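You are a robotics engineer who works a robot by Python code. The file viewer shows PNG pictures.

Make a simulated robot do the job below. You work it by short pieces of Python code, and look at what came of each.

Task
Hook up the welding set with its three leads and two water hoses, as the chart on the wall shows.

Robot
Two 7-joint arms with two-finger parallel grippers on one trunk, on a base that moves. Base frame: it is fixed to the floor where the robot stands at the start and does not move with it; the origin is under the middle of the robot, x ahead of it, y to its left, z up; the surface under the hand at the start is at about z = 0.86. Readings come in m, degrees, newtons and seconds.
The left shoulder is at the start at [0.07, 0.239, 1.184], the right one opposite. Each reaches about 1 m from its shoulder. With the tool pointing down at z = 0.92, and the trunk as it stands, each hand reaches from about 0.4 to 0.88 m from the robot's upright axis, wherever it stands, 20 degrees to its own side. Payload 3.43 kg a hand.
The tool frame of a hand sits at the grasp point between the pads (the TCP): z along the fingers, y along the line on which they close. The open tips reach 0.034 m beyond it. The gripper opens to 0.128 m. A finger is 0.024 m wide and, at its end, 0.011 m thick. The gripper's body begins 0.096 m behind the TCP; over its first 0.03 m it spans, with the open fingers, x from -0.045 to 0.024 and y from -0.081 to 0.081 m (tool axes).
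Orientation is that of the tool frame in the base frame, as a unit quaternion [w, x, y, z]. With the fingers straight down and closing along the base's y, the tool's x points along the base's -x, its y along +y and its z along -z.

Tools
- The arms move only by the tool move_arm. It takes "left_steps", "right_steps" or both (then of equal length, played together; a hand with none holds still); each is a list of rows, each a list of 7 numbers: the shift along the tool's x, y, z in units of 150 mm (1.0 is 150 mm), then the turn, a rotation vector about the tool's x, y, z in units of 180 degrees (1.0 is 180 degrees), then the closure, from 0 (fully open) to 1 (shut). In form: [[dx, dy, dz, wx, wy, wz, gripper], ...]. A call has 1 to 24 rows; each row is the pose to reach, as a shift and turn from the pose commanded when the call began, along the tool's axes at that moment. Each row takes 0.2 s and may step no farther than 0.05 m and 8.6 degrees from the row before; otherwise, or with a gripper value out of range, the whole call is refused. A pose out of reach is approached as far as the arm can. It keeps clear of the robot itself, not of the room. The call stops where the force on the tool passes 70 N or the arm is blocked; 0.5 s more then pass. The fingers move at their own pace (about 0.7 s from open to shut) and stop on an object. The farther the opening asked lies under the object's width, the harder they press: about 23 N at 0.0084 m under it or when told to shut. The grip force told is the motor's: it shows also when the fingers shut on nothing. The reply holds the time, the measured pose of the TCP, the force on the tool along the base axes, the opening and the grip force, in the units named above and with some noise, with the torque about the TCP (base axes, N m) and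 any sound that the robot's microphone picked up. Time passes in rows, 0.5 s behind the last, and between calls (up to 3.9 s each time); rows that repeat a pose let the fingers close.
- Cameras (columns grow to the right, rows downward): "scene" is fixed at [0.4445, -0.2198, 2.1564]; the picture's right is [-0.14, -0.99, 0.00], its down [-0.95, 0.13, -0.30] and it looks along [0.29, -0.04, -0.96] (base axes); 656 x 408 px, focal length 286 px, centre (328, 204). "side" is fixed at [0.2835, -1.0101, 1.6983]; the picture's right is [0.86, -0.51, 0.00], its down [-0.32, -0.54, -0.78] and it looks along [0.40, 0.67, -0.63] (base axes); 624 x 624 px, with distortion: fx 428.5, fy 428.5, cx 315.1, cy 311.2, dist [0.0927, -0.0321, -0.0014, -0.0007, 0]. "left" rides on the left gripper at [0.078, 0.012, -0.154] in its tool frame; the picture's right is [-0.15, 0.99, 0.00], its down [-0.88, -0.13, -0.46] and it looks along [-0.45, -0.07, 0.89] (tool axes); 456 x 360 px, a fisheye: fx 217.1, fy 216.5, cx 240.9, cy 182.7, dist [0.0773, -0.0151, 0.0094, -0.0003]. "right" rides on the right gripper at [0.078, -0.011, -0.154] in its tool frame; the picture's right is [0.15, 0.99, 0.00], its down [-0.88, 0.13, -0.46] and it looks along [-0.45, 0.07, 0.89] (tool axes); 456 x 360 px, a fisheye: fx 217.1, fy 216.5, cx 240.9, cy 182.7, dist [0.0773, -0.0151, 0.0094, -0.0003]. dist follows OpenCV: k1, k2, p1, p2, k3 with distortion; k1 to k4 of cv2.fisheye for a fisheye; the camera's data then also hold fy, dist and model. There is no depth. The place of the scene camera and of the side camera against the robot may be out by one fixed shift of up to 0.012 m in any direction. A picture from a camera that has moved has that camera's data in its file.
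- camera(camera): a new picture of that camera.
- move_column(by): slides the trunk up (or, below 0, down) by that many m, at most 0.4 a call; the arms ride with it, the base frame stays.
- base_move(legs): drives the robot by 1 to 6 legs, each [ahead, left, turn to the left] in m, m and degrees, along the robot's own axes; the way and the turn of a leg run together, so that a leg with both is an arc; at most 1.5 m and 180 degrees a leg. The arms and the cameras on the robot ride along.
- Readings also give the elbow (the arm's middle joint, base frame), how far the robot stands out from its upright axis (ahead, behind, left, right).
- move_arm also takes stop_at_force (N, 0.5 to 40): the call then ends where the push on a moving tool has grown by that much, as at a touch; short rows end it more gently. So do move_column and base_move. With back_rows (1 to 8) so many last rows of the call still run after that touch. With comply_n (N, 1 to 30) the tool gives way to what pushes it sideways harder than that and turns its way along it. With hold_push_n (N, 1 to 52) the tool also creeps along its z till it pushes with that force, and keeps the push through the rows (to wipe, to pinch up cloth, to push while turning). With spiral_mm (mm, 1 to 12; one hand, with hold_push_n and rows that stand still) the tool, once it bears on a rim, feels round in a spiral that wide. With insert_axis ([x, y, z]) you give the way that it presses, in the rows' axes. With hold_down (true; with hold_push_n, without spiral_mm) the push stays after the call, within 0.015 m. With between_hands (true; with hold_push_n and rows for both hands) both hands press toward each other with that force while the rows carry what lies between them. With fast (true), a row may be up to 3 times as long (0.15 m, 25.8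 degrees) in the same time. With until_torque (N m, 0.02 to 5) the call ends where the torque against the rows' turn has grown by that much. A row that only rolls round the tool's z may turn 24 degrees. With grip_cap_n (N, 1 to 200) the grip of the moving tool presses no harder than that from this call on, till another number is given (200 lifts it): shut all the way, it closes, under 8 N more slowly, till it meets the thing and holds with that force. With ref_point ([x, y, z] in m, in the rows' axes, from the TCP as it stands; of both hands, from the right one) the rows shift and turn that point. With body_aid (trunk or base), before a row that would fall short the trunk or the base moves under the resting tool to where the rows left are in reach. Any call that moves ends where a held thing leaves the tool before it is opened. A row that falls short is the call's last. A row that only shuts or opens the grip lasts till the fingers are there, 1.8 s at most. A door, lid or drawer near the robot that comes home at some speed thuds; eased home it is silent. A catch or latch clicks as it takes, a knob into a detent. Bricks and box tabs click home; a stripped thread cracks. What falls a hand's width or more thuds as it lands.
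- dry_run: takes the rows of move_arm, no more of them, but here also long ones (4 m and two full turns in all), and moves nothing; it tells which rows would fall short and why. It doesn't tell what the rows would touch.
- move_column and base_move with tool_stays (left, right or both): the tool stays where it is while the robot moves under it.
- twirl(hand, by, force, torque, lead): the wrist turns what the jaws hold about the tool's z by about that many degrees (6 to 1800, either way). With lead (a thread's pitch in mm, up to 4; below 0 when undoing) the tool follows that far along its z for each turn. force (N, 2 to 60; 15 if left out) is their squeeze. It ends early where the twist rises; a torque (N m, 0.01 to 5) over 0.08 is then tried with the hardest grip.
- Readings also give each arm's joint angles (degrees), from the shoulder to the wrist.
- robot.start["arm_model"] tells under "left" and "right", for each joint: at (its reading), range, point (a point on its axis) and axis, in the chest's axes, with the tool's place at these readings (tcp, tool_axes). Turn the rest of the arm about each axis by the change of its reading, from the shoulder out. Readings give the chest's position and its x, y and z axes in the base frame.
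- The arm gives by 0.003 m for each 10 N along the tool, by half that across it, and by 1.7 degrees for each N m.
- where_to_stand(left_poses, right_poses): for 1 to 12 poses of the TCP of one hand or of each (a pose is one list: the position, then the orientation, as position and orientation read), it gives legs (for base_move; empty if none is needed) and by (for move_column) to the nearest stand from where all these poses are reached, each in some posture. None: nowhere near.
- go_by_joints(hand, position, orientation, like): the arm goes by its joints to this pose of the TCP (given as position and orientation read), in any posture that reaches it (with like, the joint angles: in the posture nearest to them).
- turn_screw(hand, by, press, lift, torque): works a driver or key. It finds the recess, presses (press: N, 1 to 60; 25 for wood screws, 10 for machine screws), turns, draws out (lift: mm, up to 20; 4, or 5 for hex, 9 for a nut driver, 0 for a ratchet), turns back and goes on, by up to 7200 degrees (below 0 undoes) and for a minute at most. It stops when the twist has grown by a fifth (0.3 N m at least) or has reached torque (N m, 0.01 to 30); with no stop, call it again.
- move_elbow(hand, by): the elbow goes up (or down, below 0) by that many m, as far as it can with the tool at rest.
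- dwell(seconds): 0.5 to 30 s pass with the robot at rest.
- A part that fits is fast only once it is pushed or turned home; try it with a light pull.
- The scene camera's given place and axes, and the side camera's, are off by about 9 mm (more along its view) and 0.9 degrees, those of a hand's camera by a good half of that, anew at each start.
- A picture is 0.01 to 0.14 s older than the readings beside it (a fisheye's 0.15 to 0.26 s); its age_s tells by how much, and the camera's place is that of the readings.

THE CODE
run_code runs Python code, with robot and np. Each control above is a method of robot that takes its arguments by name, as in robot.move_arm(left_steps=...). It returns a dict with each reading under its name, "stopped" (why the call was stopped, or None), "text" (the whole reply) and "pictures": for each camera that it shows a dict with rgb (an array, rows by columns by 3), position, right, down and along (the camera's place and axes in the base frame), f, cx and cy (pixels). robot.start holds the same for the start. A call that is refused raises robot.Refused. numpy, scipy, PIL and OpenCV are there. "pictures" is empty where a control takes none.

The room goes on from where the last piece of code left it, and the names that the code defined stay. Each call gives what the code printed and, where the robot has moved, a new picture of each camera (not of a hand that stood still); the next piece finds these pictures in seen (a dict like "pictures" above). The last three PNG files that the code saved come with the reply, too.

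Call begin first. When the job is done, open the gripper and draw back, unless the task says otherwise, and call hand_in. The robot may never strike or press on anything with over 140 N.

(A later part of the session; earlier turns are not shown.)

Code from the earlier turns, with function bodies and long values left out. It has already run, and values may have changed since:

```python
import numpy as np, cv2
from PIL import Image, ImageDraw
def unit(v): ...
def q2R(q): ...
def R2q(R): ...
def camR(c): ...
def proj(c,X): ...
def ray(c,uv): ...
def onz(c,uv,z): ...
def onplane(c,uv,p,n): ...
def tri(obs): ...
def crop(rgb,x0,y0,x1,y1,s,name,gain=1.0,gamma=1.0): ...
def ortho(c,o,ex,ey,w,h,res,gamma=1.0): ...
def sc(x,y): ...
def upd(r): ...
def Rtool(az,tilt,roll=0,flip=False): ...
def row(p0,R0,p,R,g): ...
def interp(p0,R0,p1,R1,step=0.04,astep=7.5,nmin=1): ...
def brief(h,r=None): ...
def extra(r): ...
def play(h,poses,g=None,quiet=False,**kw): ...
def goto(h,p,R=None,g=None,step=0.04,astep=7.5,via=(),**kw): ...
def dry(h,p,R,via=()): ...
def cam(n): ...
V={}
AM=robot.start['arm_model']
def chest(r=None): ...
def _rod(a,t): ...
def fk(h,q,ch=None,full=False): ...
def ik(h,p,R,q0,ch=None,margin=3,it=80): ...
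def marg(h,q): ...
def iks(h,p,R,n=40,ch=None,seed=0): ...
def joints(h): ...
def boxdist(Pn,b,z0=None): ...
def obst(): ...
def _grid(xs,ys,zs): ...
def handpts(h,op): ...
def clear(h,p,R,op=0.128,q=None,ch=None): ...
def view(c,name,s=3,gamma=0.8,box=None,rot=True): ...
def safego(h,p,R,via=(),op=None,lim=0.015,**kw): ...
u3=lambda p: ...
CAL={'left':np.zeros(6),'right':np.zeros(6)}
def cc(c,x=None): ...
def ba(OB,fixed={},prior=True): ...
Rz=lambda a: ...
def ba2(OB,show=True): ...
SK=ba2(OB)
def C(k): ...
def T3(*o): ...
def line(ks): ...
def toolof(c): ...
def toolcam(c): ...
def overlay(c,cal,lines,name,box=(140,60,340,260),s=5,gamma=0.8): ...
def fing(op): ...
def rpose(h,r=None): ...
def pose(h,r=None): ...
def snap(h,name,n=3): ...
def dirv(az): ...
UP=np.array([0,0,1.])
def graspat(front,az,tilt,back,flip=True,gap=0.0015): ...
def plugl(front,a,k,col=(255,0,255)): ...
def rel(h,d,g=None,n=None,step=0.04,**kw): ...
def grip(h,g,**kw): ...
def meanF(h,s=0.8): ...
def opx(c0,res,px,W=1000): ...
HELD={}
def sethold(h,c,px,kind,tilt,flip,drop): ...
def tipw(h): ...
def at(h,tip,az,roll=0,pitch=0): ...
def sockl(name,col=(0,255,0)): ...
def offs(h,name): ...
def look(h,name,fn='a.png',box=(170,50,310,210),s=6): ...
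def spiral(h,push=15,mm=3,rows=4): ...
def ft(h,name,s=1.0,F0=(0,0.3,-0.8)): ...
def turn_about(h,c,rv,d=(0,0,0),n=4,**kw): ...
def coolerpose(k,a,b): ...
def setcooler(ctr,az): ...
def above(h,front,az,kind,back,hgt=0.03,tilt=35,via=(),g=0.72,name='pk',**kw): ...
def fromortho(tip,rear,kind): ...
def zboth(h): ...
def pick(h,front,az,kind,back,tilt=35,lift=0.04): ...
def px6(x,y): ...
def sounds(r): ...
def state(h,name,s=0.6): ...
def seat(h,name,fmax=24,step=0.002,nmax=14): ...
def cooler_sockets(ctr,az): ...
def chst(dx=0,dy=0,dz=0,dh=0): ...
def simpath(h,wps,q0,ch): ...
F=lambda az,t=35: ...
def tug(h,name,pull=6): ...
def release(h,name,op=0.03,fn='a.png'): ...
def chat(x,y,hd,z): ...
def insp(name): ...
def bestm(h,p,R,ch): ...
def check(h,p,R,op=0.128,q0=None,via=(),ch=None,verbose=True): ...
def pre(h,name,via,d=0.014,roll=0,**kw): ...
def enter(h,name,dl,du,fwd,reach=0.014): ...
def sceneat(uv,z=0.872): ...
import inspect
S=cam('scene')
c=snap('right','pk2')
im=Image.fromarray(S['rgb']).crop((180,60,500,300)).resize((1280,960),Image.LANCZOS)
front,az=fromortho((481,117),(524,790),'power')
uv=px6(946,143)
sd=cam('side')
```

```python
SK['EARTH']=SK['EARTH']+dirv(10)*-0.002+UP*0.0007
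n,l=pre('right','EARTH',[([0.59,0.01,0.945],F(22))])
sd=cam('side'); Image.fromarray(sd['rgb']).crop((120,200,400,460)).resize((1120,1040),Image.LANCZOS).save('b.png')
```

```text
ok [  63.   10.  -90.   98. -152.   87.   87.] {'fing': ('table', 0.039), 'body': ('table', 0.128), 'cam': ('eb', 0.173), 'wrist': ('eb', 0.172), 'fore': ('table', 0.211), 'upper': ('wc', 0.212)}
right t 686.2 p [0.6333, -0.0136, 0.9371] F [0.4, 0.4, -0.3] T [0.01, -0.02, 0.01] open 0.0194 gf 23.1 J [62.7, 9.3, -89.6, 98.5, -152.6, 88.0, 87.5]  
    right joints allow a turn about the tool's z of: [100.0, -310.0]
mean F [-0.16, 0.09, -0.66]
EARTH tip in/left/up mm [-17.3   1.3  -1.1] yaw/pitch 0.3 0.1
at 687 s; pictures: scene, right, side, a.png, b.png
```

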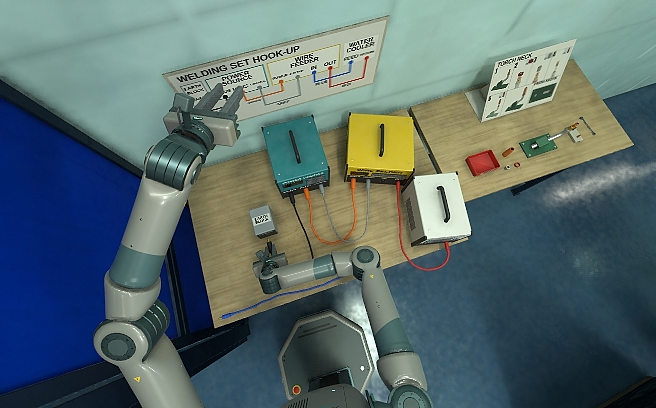

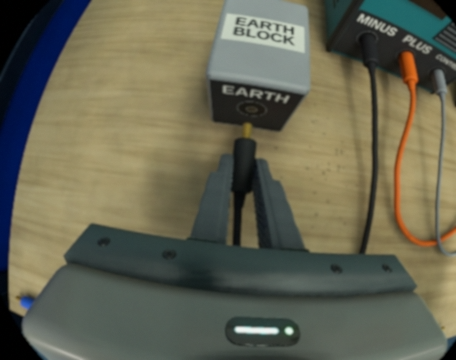

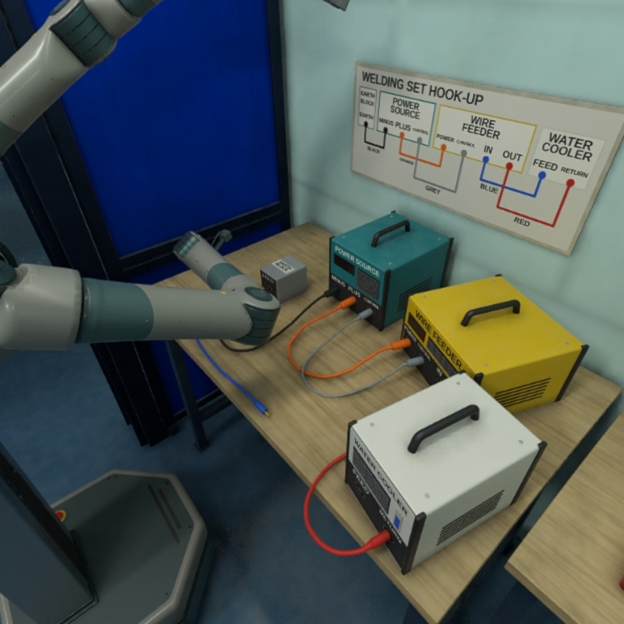

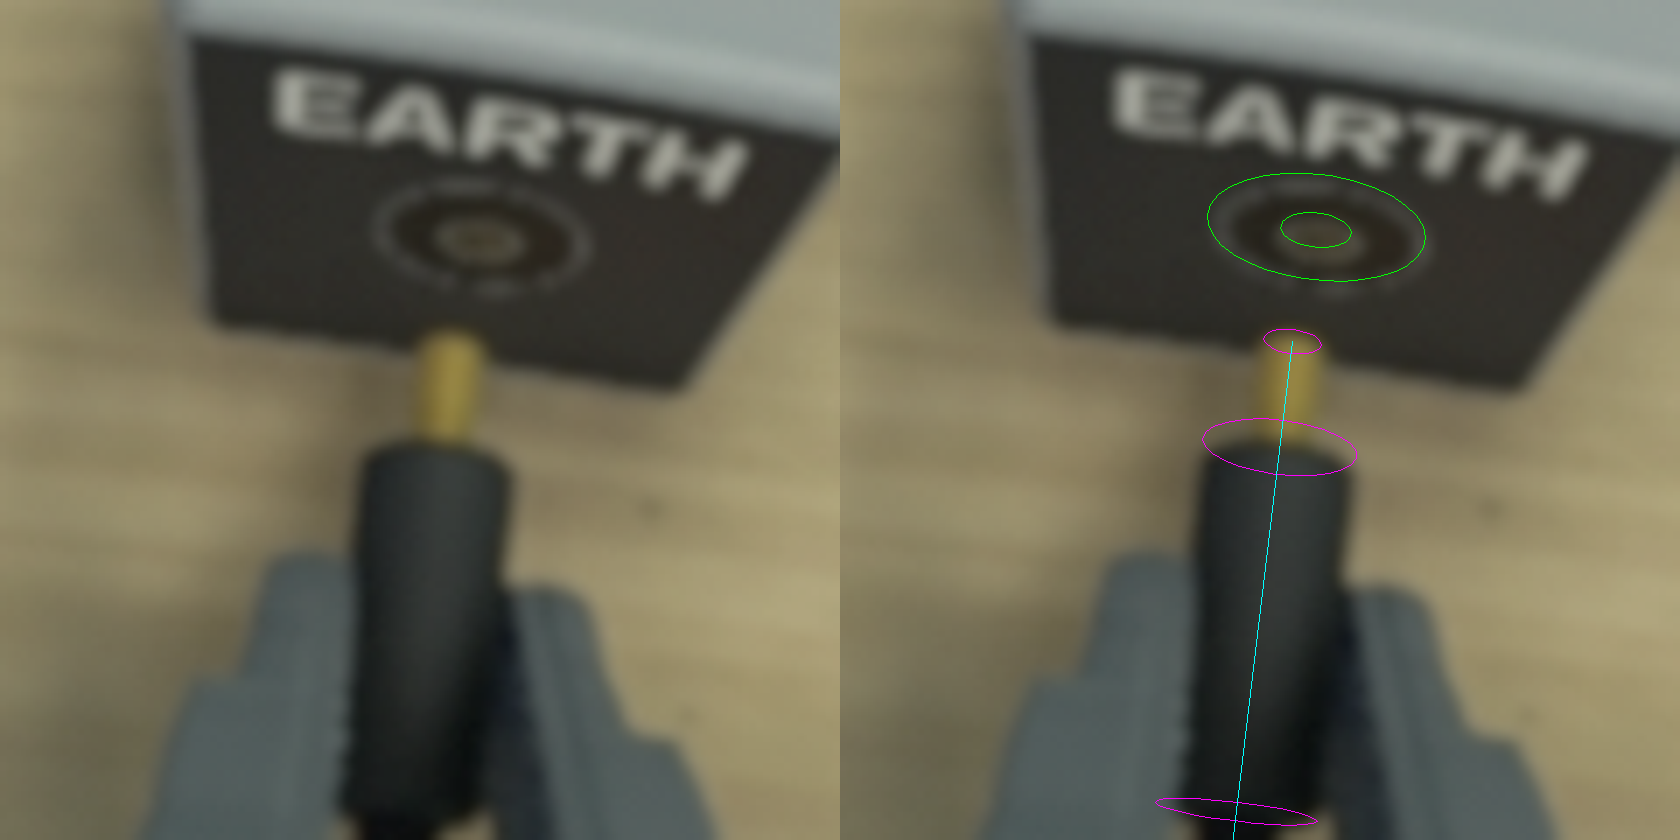

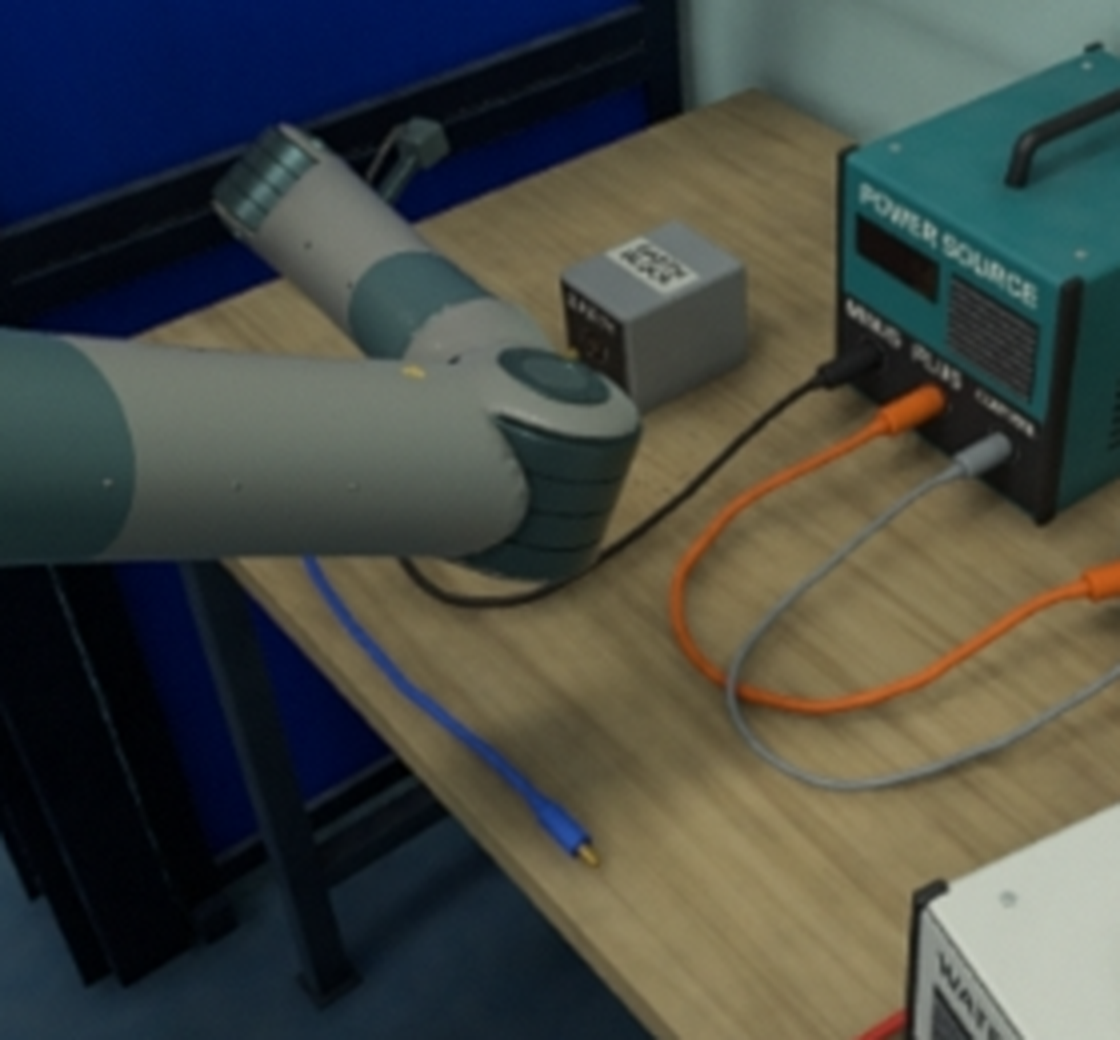

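```python
EB0=dict(scene=cam('scene'),side=cam('side'))
enter('right','EARTH',-0.0019,0.0006,0.010,0.016)
```

```text
mean F [-0.08, 0.25, -0.59]
EARTH tip in/left/up mm [-5.5 -0.1 -1.5] yaw/pitch 0.4 0.1
right t 692.0 p [0.6558, -0.013, 0.9394] F [-1.1, 0.4, 0.4] T [0.02, 0.0, 0.05] open 0.0194 gf 22.6 J [63.4, 9.2, -88.6, 94.9, -151.4, 85.3, 85.0] STOP stopped in row 16 (right hand): the force on the tool changed by as much as was asked; the commanded pose now lies on the row's line, as far along as the tool got
    right joints allow a turn about the tool's z of: [100.0, -300.0] | stopped in row 16 (right hand): the force on the tool changed by as much as was asked; the commanded pose now lies on the row's line, as far along as the tool got
  >> ["stopped in row 16 (right hand): the force on the tool changed by as much as was asked; the commanded pose now lies on the row's line, as far along as the tool got"]
mean F [-1.49, 1.37, -0.55]
EARTH tip in/left/up mm [ 4.8 -1.4 -0.6] yaw/pitch 0.1 0.2
at 693 s; pictures: scene, right, side, b.png, a.png
```

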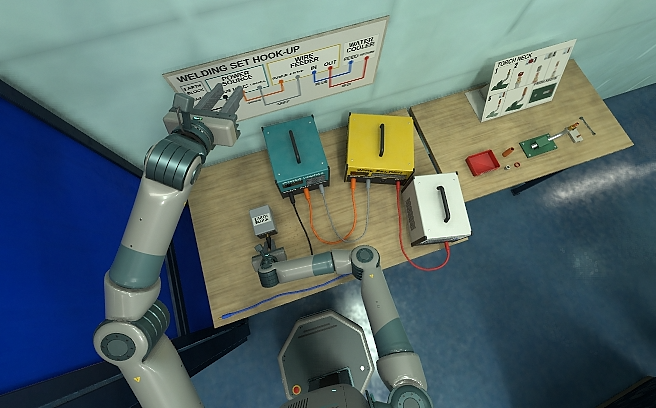

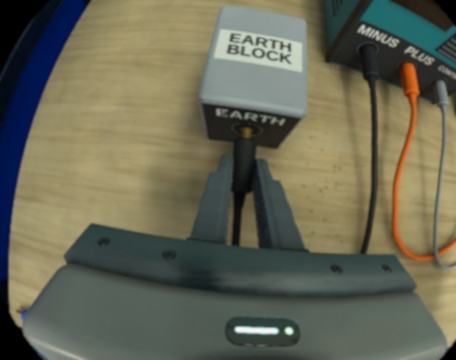

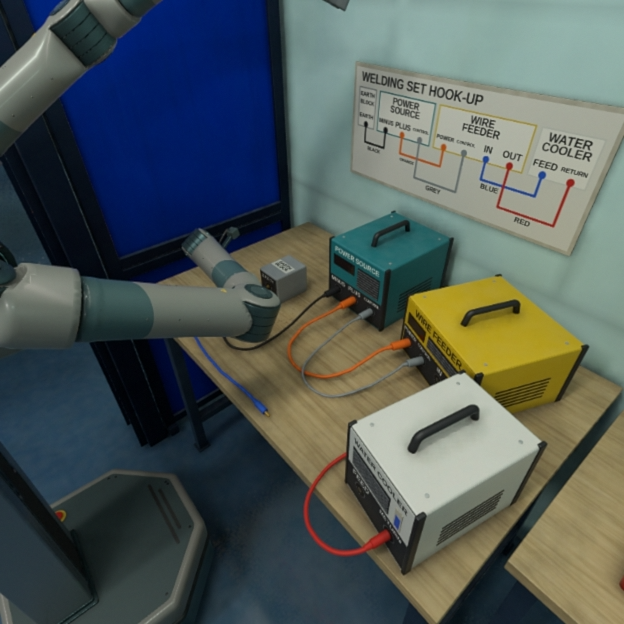

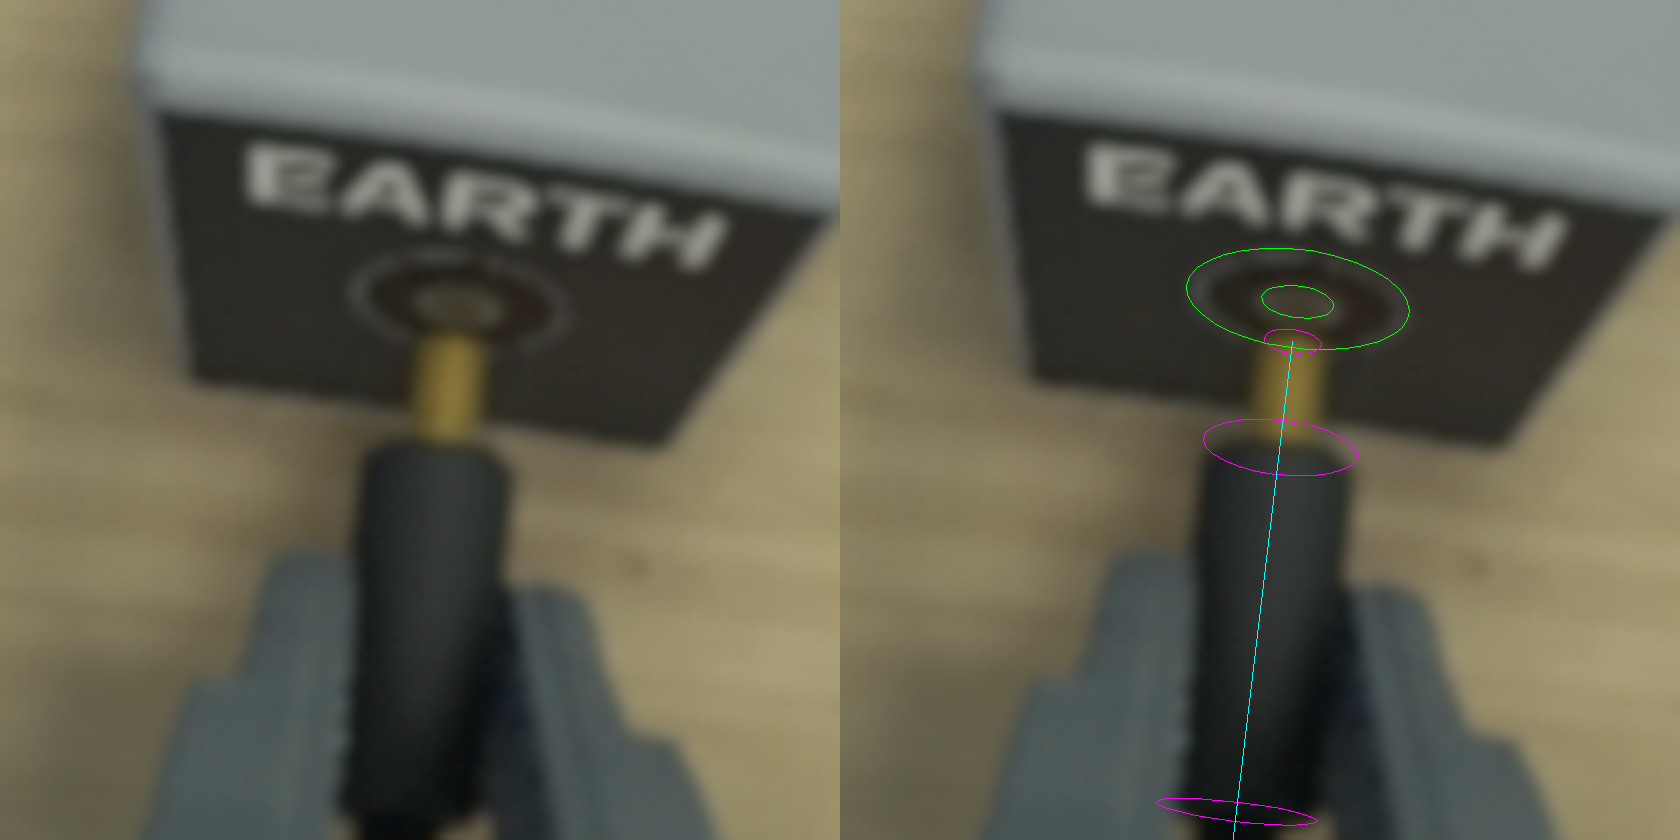

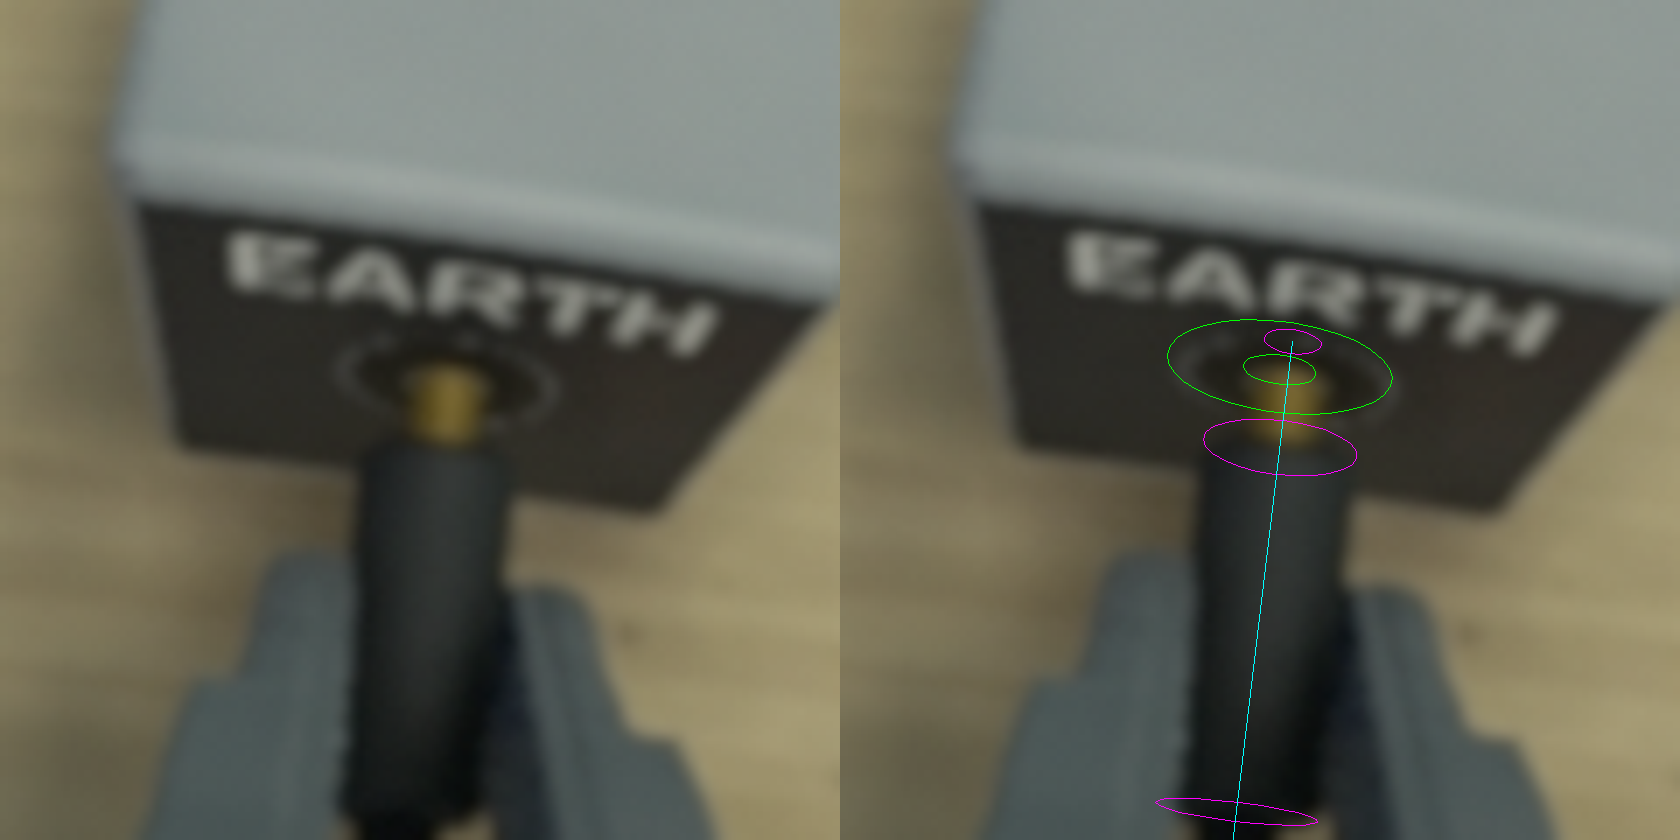

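```python
seat('right','EARTH',fmax=21,nmax=10); look('right','EARTH',box=(183,75,303,195),s=7)
sd=cam('side'); a=Image.fromarray(EB0['side']['rgb']).crop((240,240,330,320)).resize((720,640),Image.LANCZOS); b=Image.fromarray(sd['rgb']).crop((240,240,330,320)).resize((720,640),Image.LANCZOS)
im=Image.new('RGB',(1440,640)); im.paste(a,(0,0)); im.paste(b,(720,0)); im.save('b.png')
```

```text
F [-1.6  1.8  0.3] M [0.02 0.02 0.03] tip [6.  0.1 0.9] yaw/pitch [0.1 0.3] op 0.0194
F [-3.7  1.9 -0.7] M [0.04 0.02 0.01] tip [6.9 0.4 1.1] yaw/pitch [0.2 0.1] op 0.0194
F [-4.1  2.2 -1.2] M [ 0.03  0.   -0.01] tip [10.9  1.8  0.8] yaw/pitch [0.1 0.1] op 0.0194
F [-4.5  0.6 -0.9] M [ 0.01 -0.01 -0.02] tip [11.6  0.9  0.4] yaw/pitch [-0.  -0.1] op 0.0194
F [-7.3  1.1 -0.2] M [ 0.02  0.01 -0.05] tip [11.9  0.8  0.5] yaw/pitch [ 0.1 -0.1] op 0.0194
F [-9.3 -0.9  1.7] M [-0.01  0.03 -0.  ] tip [12.8  1.6 -0.4] yaw/pitch [ 0.1 -0.1] op 0.0194
F [-12.7  -1.3   2. ] M [ 0.03 -0.02  0.02] tip [14.9  0.8 -0. ] yaw/pitch [ 0.1 -0.3] op 0.0194
F [-16.3  -0.7   2.8] M [ 0.02 -0.   -0.01] tip [14.8  1.6  1.1] yaw/pitch [ 0.2 -0.4] op 0.0194
  >> ['heard: snap']
F [-14.2  -1.    2.8] M [ 0.01 -0.03 -0.03] tip [18.9  1.2  0.3] yaw/pitch [ 0.1 -0.3] op 0.0196
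F [-14.3  -0.5   1.5] M [-0.02 -0.   -0.05] tip [19.2  1.   0.8] yaw/pitch [ 0.  -0.5] op 0.0196
F [-17.   -0.8   1.3] M [ 0.03 -0.   -0.06] tip [19.2  0.8  0.9] yaw/pitch [ 0.  -0.6] op 0.0196
mean F [-17.28, -3.83, 0.66]
EARTH tip in/left/up mm [18.1 -0.1 -0.9] yaw/pitch 0.1 -0.6
at 706 s; pictures: scene, right, side, a.png, b.png
```

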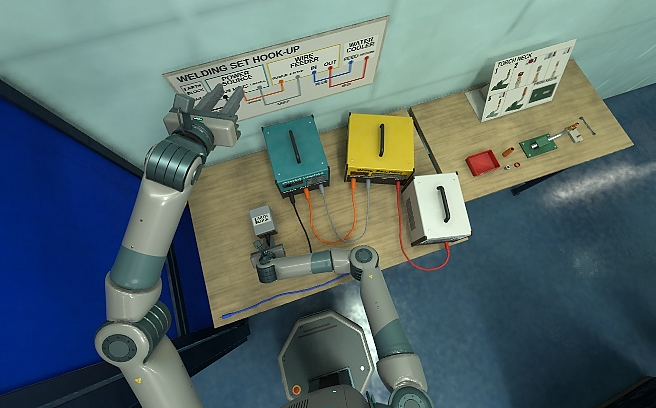

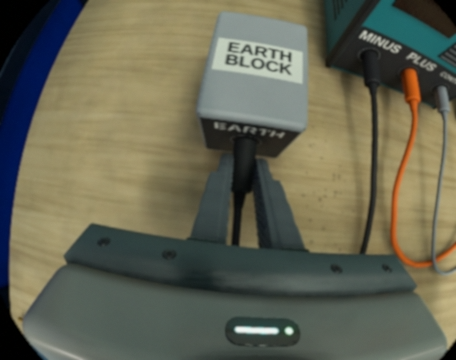

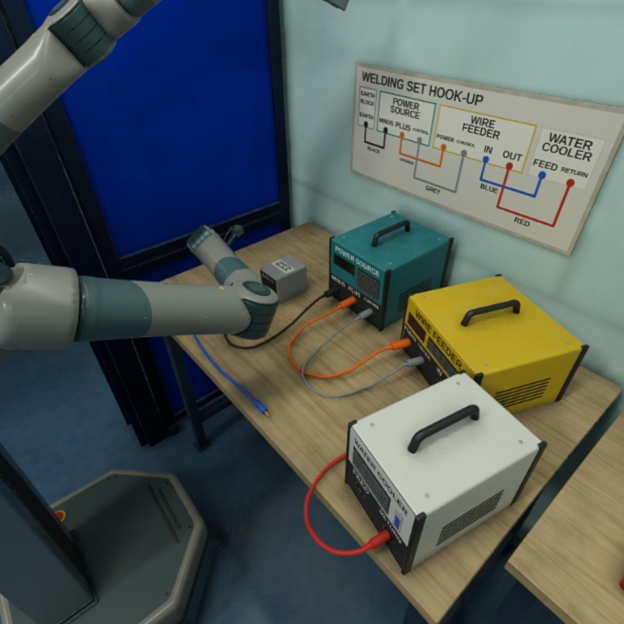

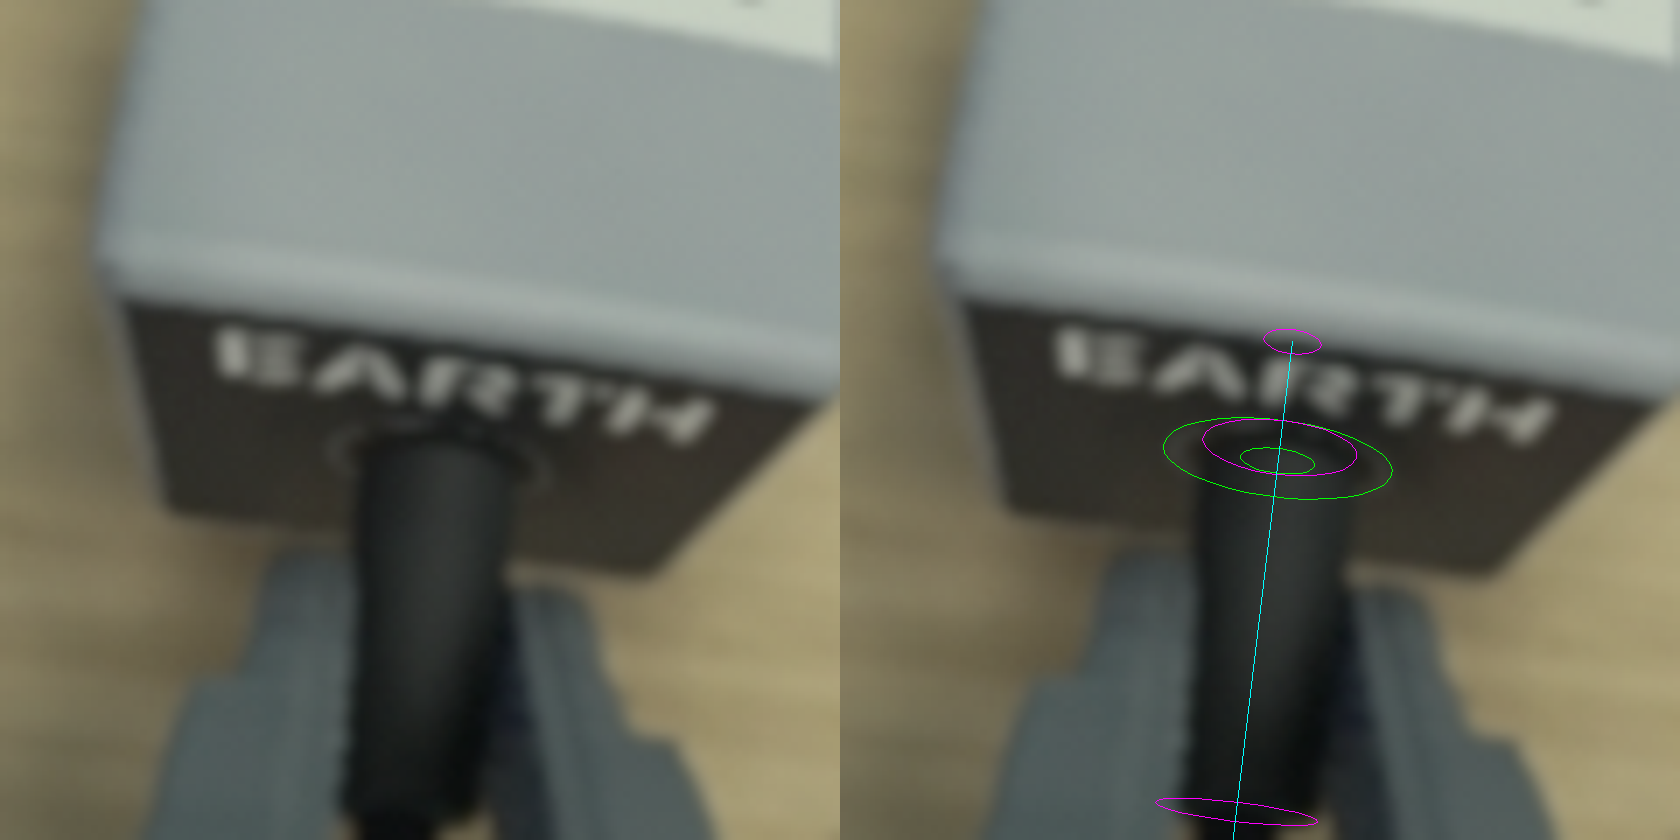

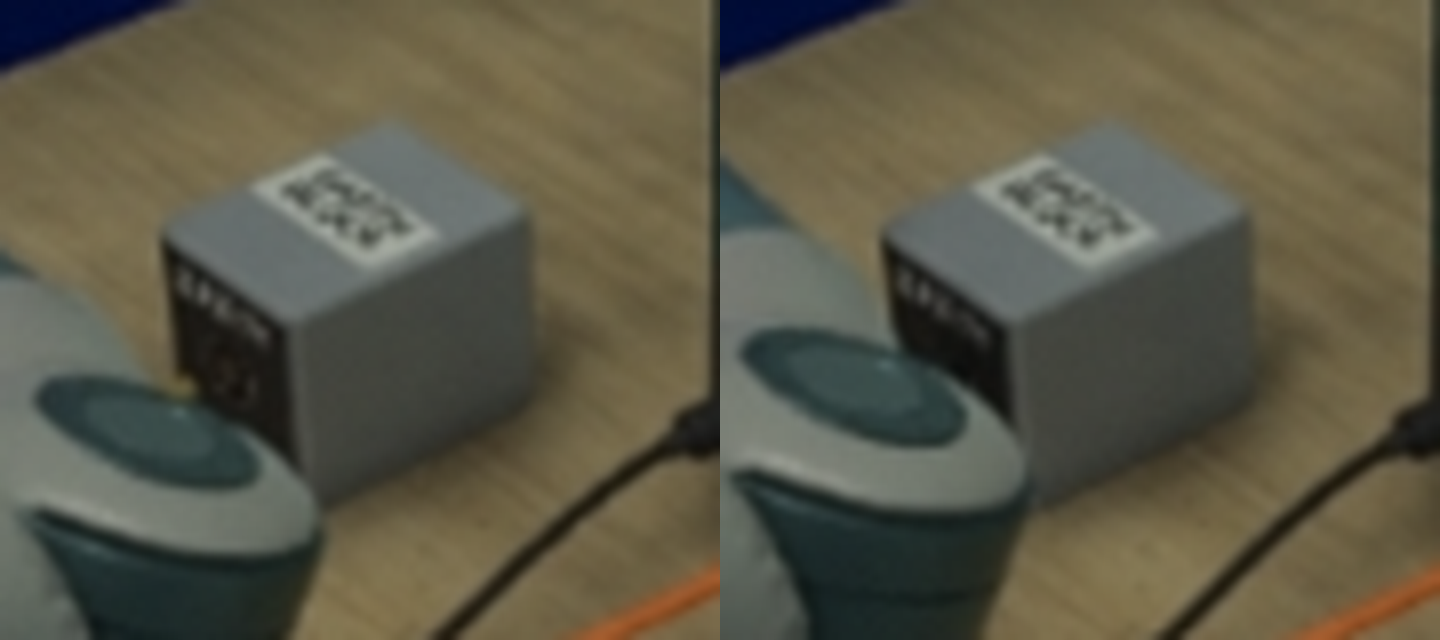

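```python
seat('right','EARTH',fmax=20,nmax=2); tug('right','EARTH'); release('right','EARTH',op=0.034)
```

```text
F [-17.4  -0.9   1.5] M [ 0.01 -0.05 -0.07] tip [19.1  1.   0.3] yaw/pitch [ 0.1 -0.6] op 0.0196
F [-22.3  -2.3   1.5] M [ 0.06 -0.07 -0.04] tip [19.2  0.9  0.6] yaw/pitch [ 0.1 -0.7] op 0.0196
F [-22.5  -2.1   1.9] M [ 0.05 -0.1  -0.05] tip [19.1  0.9  0.6] yaw/pitch [ 0.1 -0.8] op 0.0196
F [ 1.9  2.9 -4. ] M [ 0.    0.07 -0.  ] tip [18.9  1.7  0.3] yaw/pitch [ 0.2 -0.1] op 0.0196
F [ 5.2  2.7 -2.1] M [-0.    0.08  0.04] tip [18.3  0.8 -0.3] yaw/pitch [0.4 0.2] op 0.0196
F [ 5.4  2.7 -2.3] M [ 0.03  0.12 -0.01] tip [18.3  0.8 -0.4] yaw/pitch [0.4 0.2] op 0.0196
F [-8.8  0.1 -0.9] M [0.02 0.03 0.01] tip [19.2  1.2  0.4] yaw/pitch [ 0.2 -0.4] op 0.0196
F [-2.2  0.8 -2.1] M [ 0.    0.03 -0.02] tip [18.8  1.4 -0.2] yaw/pitch [ 0.2 -0.1] op 0.0196
right t 718.9 p [0.6368, -0.0151, 0.9879] F [-0.2, 0.1, 0.0] T [0.0, -0.03, 0.02] open 0.0344 gf 0.0 J [65.8, 9.5, -86.1, 101.7, -148.9, 92.7, 86.1]  
    right joints allow a turn about the tool's z of: [100.0, -300.0]
at 720 s; pictures: scene, right, side, a.png
```

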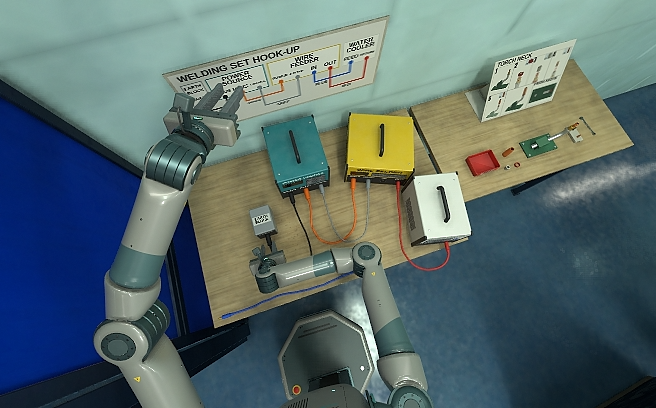

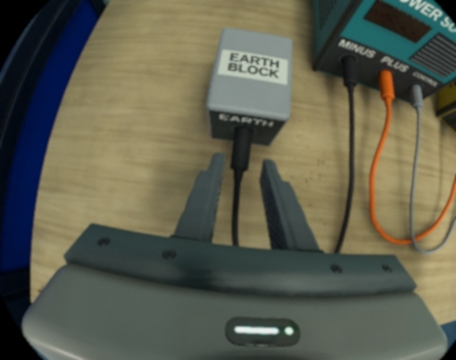

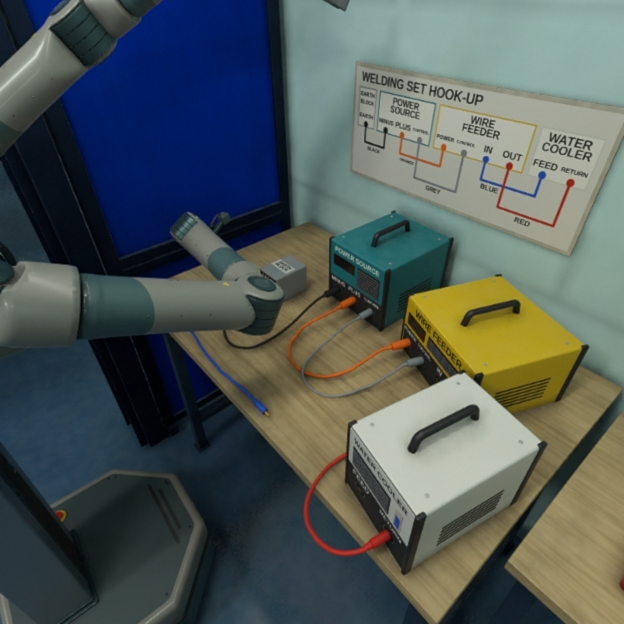

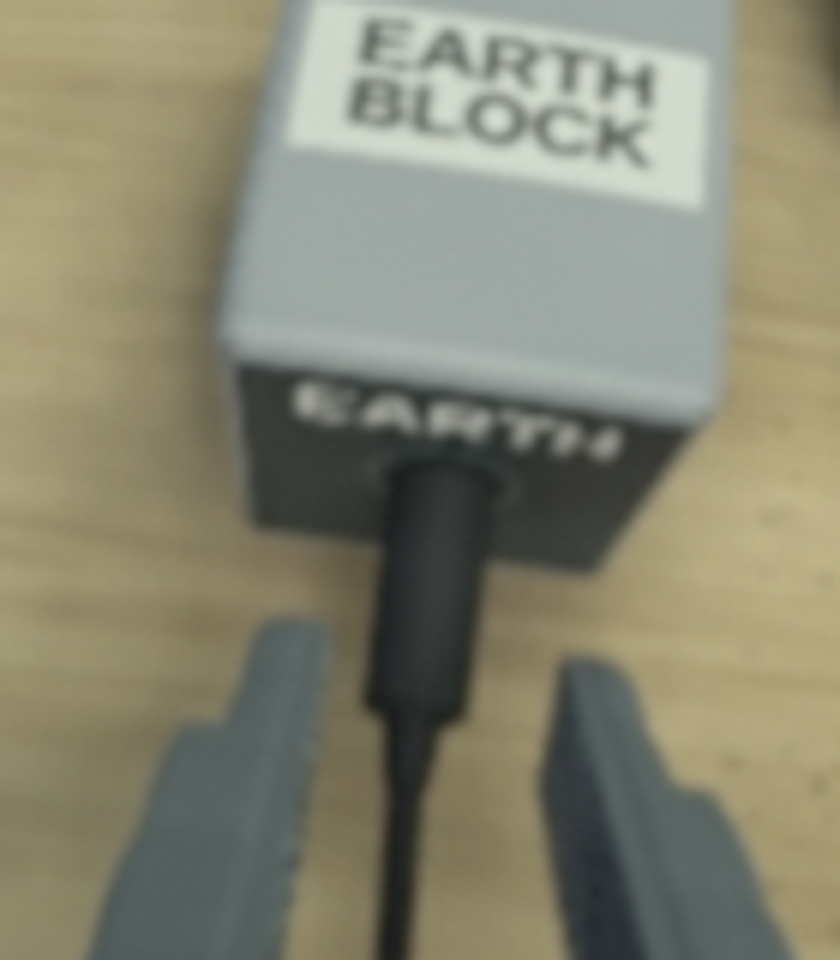

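```python
zc=0.862+0.0076
cp=C('pk2'); tL=onz(cp,u3((638,240)),zc); fL=onz(cp,u3((635,266)),zc); rL=onz(cp,u3((627,342)),zc); print('left',tL,fL,rL,np.degrees(np.arctan2(*(tL-rL)[[1,0]])))
S=cam('scene'); Image.fromarray(S['rgb']).crop((200,230,400,340)).resize((1400,770),Image.LANCZOS).save('a.png')
sd=cam('side')
print('right(side)',onz(sd,(120+597/4,200+862/4),zc),onz(sd,(120+583/4,200+848/4),zc),onz(sd,(120+545/4,200+808/4),zc))
print('left(side) bias ref: EARTH..', 'joints L',joints('left'),'R',joints('right'),pose('left'),chest())
print(AM['left'] if isinstance(AM,dict) else AM)
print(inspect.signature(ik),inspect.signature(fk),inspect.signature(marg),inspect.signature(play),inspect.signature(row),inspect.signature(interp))
print({h:{k:v for k,v in HELD[h].items()} for h in HELD})
print(CAL)
```

```text
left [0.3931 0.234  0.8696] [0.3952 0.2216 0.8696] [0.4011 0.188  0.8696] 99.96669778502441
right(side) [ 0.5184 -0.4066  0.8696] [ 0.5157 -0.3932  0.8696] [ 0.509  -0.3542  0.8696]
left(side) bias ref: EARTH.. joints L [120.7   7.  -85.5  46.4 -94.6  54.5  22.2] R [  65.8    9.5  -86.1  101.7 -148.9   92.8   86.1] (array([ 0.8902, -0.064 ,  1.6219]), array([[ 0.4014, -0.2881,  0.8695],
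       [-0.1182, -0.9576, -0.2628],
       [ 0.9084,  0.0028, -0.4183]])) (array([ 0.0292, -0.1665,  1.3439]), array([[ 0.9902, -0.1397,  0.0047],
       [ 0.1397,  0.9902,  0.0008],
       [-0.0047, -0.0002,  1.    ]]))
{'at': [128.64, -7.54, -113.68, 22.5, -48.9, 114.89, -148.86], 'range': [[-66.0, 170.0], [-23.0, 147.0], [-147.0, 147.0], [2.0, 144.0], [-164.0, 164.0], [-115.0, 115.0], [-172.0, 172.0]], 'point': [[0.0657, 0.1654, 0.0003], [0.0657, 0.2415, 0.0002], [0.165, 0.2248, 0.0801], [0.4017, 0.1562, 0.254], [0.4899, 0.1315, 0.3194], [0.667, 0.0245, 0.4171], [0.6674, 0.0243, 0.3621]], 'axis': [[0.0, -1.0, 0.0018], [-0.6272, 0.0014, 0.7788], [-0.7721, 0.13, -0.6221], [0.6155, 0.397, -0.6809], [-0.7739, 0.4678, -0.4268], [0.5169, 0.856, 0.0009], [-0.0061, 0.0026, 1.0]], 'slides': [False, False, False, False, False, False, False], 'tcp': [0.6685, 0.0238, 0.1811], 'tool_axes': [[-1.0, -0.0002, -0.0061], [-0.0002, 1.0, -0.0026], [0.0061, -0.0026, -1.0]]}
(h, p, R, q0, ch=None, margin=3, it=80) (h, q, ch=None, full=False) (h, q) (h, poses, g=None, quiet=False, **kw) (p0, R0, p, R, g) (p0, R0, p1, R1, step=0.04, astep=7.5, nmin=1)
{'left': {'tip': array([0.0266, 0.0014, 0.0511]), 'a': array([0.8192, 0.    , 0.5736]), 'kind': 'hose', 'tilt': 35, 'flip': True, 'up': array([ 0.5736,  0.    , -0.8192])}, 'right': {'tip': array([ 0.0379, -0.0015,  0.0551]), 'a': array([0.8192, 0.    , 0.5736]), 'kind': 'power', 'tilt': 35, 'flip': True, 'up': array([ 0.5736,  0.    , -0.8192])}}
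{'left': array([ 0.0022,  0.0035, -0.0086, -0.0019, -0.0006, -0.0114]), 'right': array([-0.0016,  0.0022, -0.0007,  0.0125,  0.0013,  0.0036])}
at 720 s; pictures: a.png
```

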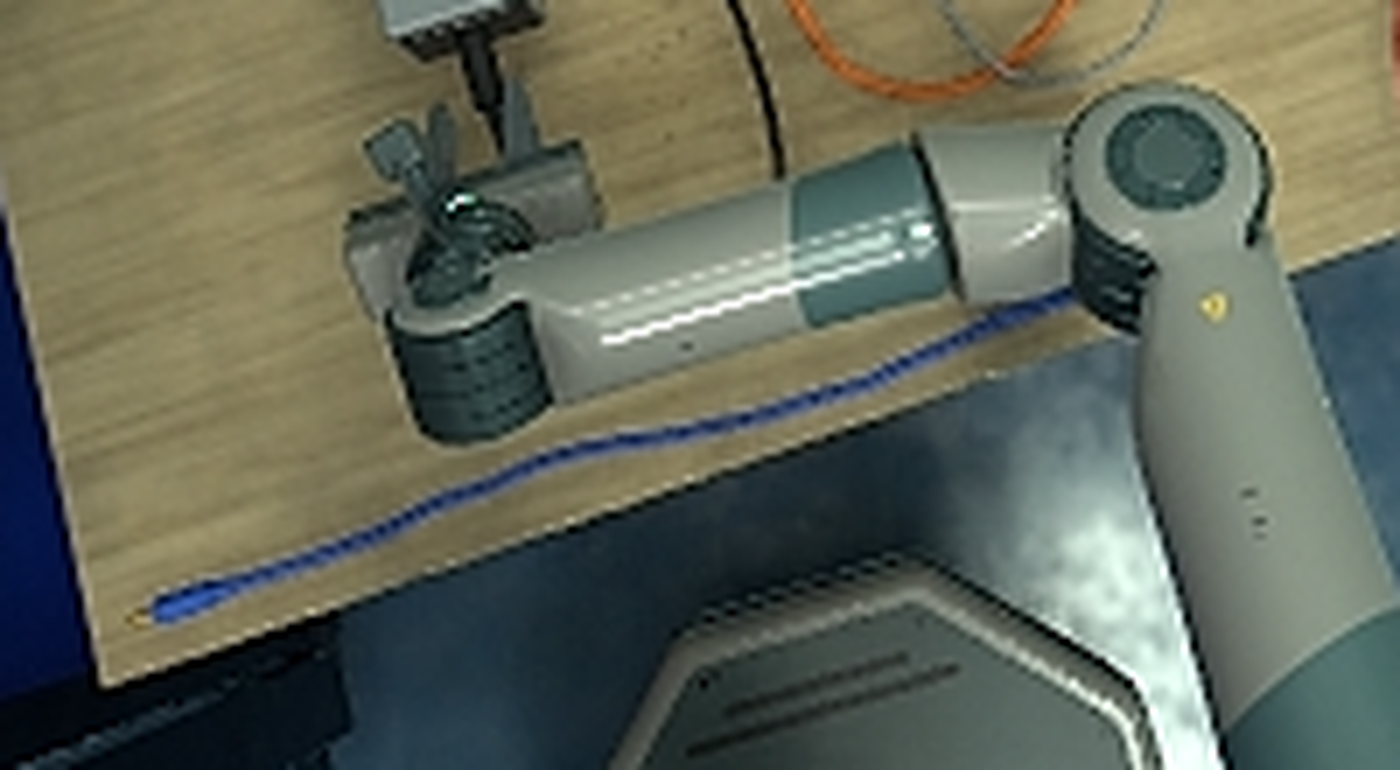

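```python
fL=np.array([0.3953,0.222,zc]); fR=np.array([0.513,-0.400,zc])
pL,RL=graspat(fL,100,35,0.0165,gap=0.0003); pR,RR=graspat(fR,-80,35,0.0165,gap=0.0003)
def sols(h,p,R,ch):
    out=[]
    for j3 in(-60,-80,-100,-120):
      for j5,j7 in((-100,30),(-40,-140),(-40,140),(-140,90),(-140,-90)):
        q,ok=ik(h,p,R,[80,10,j3,85,j5,70,j7],ch,margin=1)
        if ok and q[5]>0:
            cl=clear(h,p,R,0.04,q,ch); out.append((marg(h,q),q,fk(h,q,ch,True)[2][3],cl))
    out.sort(key=lambda t:-t[0]); return out
for (x,y,hd,z) in [(0.029,-0.1665,8,1.34),(-0.05,-0.18,10,1.34),(-0.12,-0.19,10,1.34),(-0.05,-0.25,10,1.34),(-0.05,-0.2,20,1.34),(-0.05,-0.18,10,1.42)]:
    ch=chat(x,y,hd,z); print('==',x,y,hd,z)
    for h,p,R in(('left',pL,RL),('right',pR,RR)):
        for m,q,e,cl in sols(h,p,R,ch)[:2]: print(h,round(m),q.round(0),e.round(2),{k:v for k,v in cl.items() if k in('fore','upper','wrist')})
```

```text
== 0.029 -0.1665 8 1.34
left 4 [  87.   29. -134.  121. -111.   88. -168.] [0.42 0.32 1.3 ] {'wrist': ('table', 0.133), 'fore': ('screen', 0.012), 'upper': ('screen', 0.0)}
left 3 [  87.   29. -133.  121. -111.   89. -169.] [0.42 0.32 1.3 ] {'wrist': ('table', 0.133), 'fore': ('screen', 0.009), 'upper': ('screen', -0.003)}
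right 2 [  92.   19. -140.  116. -107.   80. -170.] [ 0.55 -0.46  1.33] {'wrist': ('table', 0.133), 'fore': ('table', 0.17), 'upper': ('wc', 0.265)}
right 2 [  95.   16. -145.  116. -105.   75. -168.] [ 0.55 -0.43  1.35] {'wrist': ('table', 0.133), 'fore': ('table', 0.17), 'upper': ('wc', 0.295)}
== -0.05 -0.18 10 1.34
left 5 [  67.   34.  -99.  106. -123.  109.  167.] [0.27 0.34 1.19] {'wrist': ('table', 0.133), 'fore': ('screen', -0.034), 'upper': ('screen', -0.046)}
left 5 [  66.   34.  -98.  106. -124.  110.  166.] [0.27 0.34 1.19] {'wrist': ('table', 0.133), 'fore': ('screen', -0.035), 'upper': ('screen', -0.047)}
right 6 [  67.   34.  -99.  105. -123.  109.  166.] [ 0.43 -0.55  1.19] {'wrist': ('table', 0.133), 'fore': ('wc', 0.161), 'upper': ('wc', 0.149)}
right 6 [  66.   34.  -98.  105. -124.  109.  165.] [ 0.43 -0.55  1.19] {'wrist': ('table', 0.133), 'fore': ('wc', 0.16), 'upper': ('wc', 0.148)}
== -0.12 -0.19 10 1.34
left 9 [  69.   30.  -98.   93. -123.  106.  157.] [0.23 0.3  1.2 ] {'wrist': ('table', 0.133), 'fore': ('screen', -0.01), 'upper': ('screen', -0.022)}
left 9 [  79.   27. -113.   93. -114.   96.  163.] [0.25 0.29 1.25] {'wrist': ('table', 0.133), 'fore': ('screen', 0.005), 'upper': ('screen', -0.007)}
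right 11 [  79.   27. -113.   91. -114.   95.  161.] [ 0.39 -0.51  1.25] {'wrist': ('table', 0.133), 'fore': ('table', 0.17), 'upper': ('wc', 0.227)}
right 11 [  79.   27. -114.   91. -114.   95.  161.] [ 0.39 -0.51  1.25] {'wrist': ('table', 0.133), 'fore': ('table', 0.17), 'upper': ('wc', 0.229)}
== -0.05 -0.25 10 1.34
left 10 [  68.   41. -100.  106. -125.  105.  160.] [0.24 0.31 1.21] {'wrist': ('table', 0.133), 'fore': ('screen', -0.013), 'upper': ('screen', -0.025)}
left 10 [  67.   42.  -99.  106. -126.  105.  159.] [0.24 0.31 1.2 ] {'wrist': ('table', 0.133), 'fore': ('screen', -0.013), 'upper': ('screen', -0.025)}
right 4 [  67.   25.  -97.   99. -121.  111.  168.] [ 0.44 -0.56  1.18] {'wrist': ('table', 0.133), 'fore': ('wc', 0.142), 'upper': ('wc', 0.13)}
right 3 [  68.   24.  -99.   99. -120.  110.  169.] [ 0.45 -0.55  1.18] {'wrist': ('table', 0.133), 'fore': ('wc', 0.144), 'upper': ('wc', 0.132)}
== -0.05 -0.2 20 1.34
left 8 [  77.   22. -113.   98. -117.   99.  164.] [0.26 0.31 1.24] {'wrist': ('table', 0.133), 'fore': ('screen', -0.006), 'upper': ('screen', -0.018)}
left 7 [  79.   21. -116.   98. -115.   97.  165.] [0.26 0.3  1.25] {'wrist': ('table', 0.133), 'fore': ('screen', -0.002), 'upper': ('screen', -0.014)}
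right 2 [  59.   44.  -90.  111. -125.  113.  169.] [ 0.45 -0.56  1.17] {'wrist': ('table', 0.133), 'fore': ('wc', 0.13), 'upper': ('wc', 0.118)}
right 2 [  61.   44.  -92.  111. -124.  112.  170.] [ 0.46 -0.56  1.18] {'wrist': ('table', 0.133), 'fore': ('wc', 0.133), 'upper': ('wc', 0.121)}
== -0.05 -0.18 10 1.42
left 8 [  59.   31.  -98.   97. -131.  104.  164.] [0.26 0.32 1.22] {'wrist': ('table', 0.133), 'fore': ('screen', -0.018), 'upper': ('screen', -0.03)}
left 8 [  60.   31. -100.   97. -130.  103.  164.] [0.26 0.32 1.22] {'wrist': ('table', 0.133), 'fore': ('screen', -0.017), 'upper': ('screen', -0.029)}
right 9 [  59.   31.  -98.   95. -131.  103.  163.] [ 0.41 -0.53  1.22] {'wrist': ('table', 0.133), 'fore': ('table', 0.17), 'upper': ('wc', 0.186)}
right 9 [  60.   31. -100.   95. -130.  103.  163.] [ 0.42 -0.53  1.23] {'wrist': ('table', 0.133), 'fore': ('table', 0.17), 'upper': ('wc', 0.188)}
at 720 s; pictures: none, as the robot has not moved
```

```python
rel('right',[0,0,0.04],quiet=True)
r=upd(robot.base_move(legs=[[-0.145,0.0,1.8]])); print(r['stopped'],chest()[0],np.degrees(np.arctan2(chest()[1][1,0],chest()[1][0,0])))
print(pose('right')[0],joints('right'))
check('right',pR+UP*0.03,RR,0.04,via=[([0.52,-0.2,1.02],F(-30))])
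```

```text
None [-0.108  -0.1871  1.3426] 9.950230677518329
[ 0.4914 -0.0207  1.0272] [  69.2    9.6  -84.1  104.5 -145.    96.2   86.3]
ok [  63.   32.  -86.   96. -129.  114.  153.] {'fing': ('table', 0.029), 'body': ('table', 0.118), 'cam': ('table', 0.217), 'wrist': ('table', 0.163), 'fore': ('table', 0.2), 'upper': ('wc', 0.188)}
at 723 s; pictures: scene, right, left, side
```

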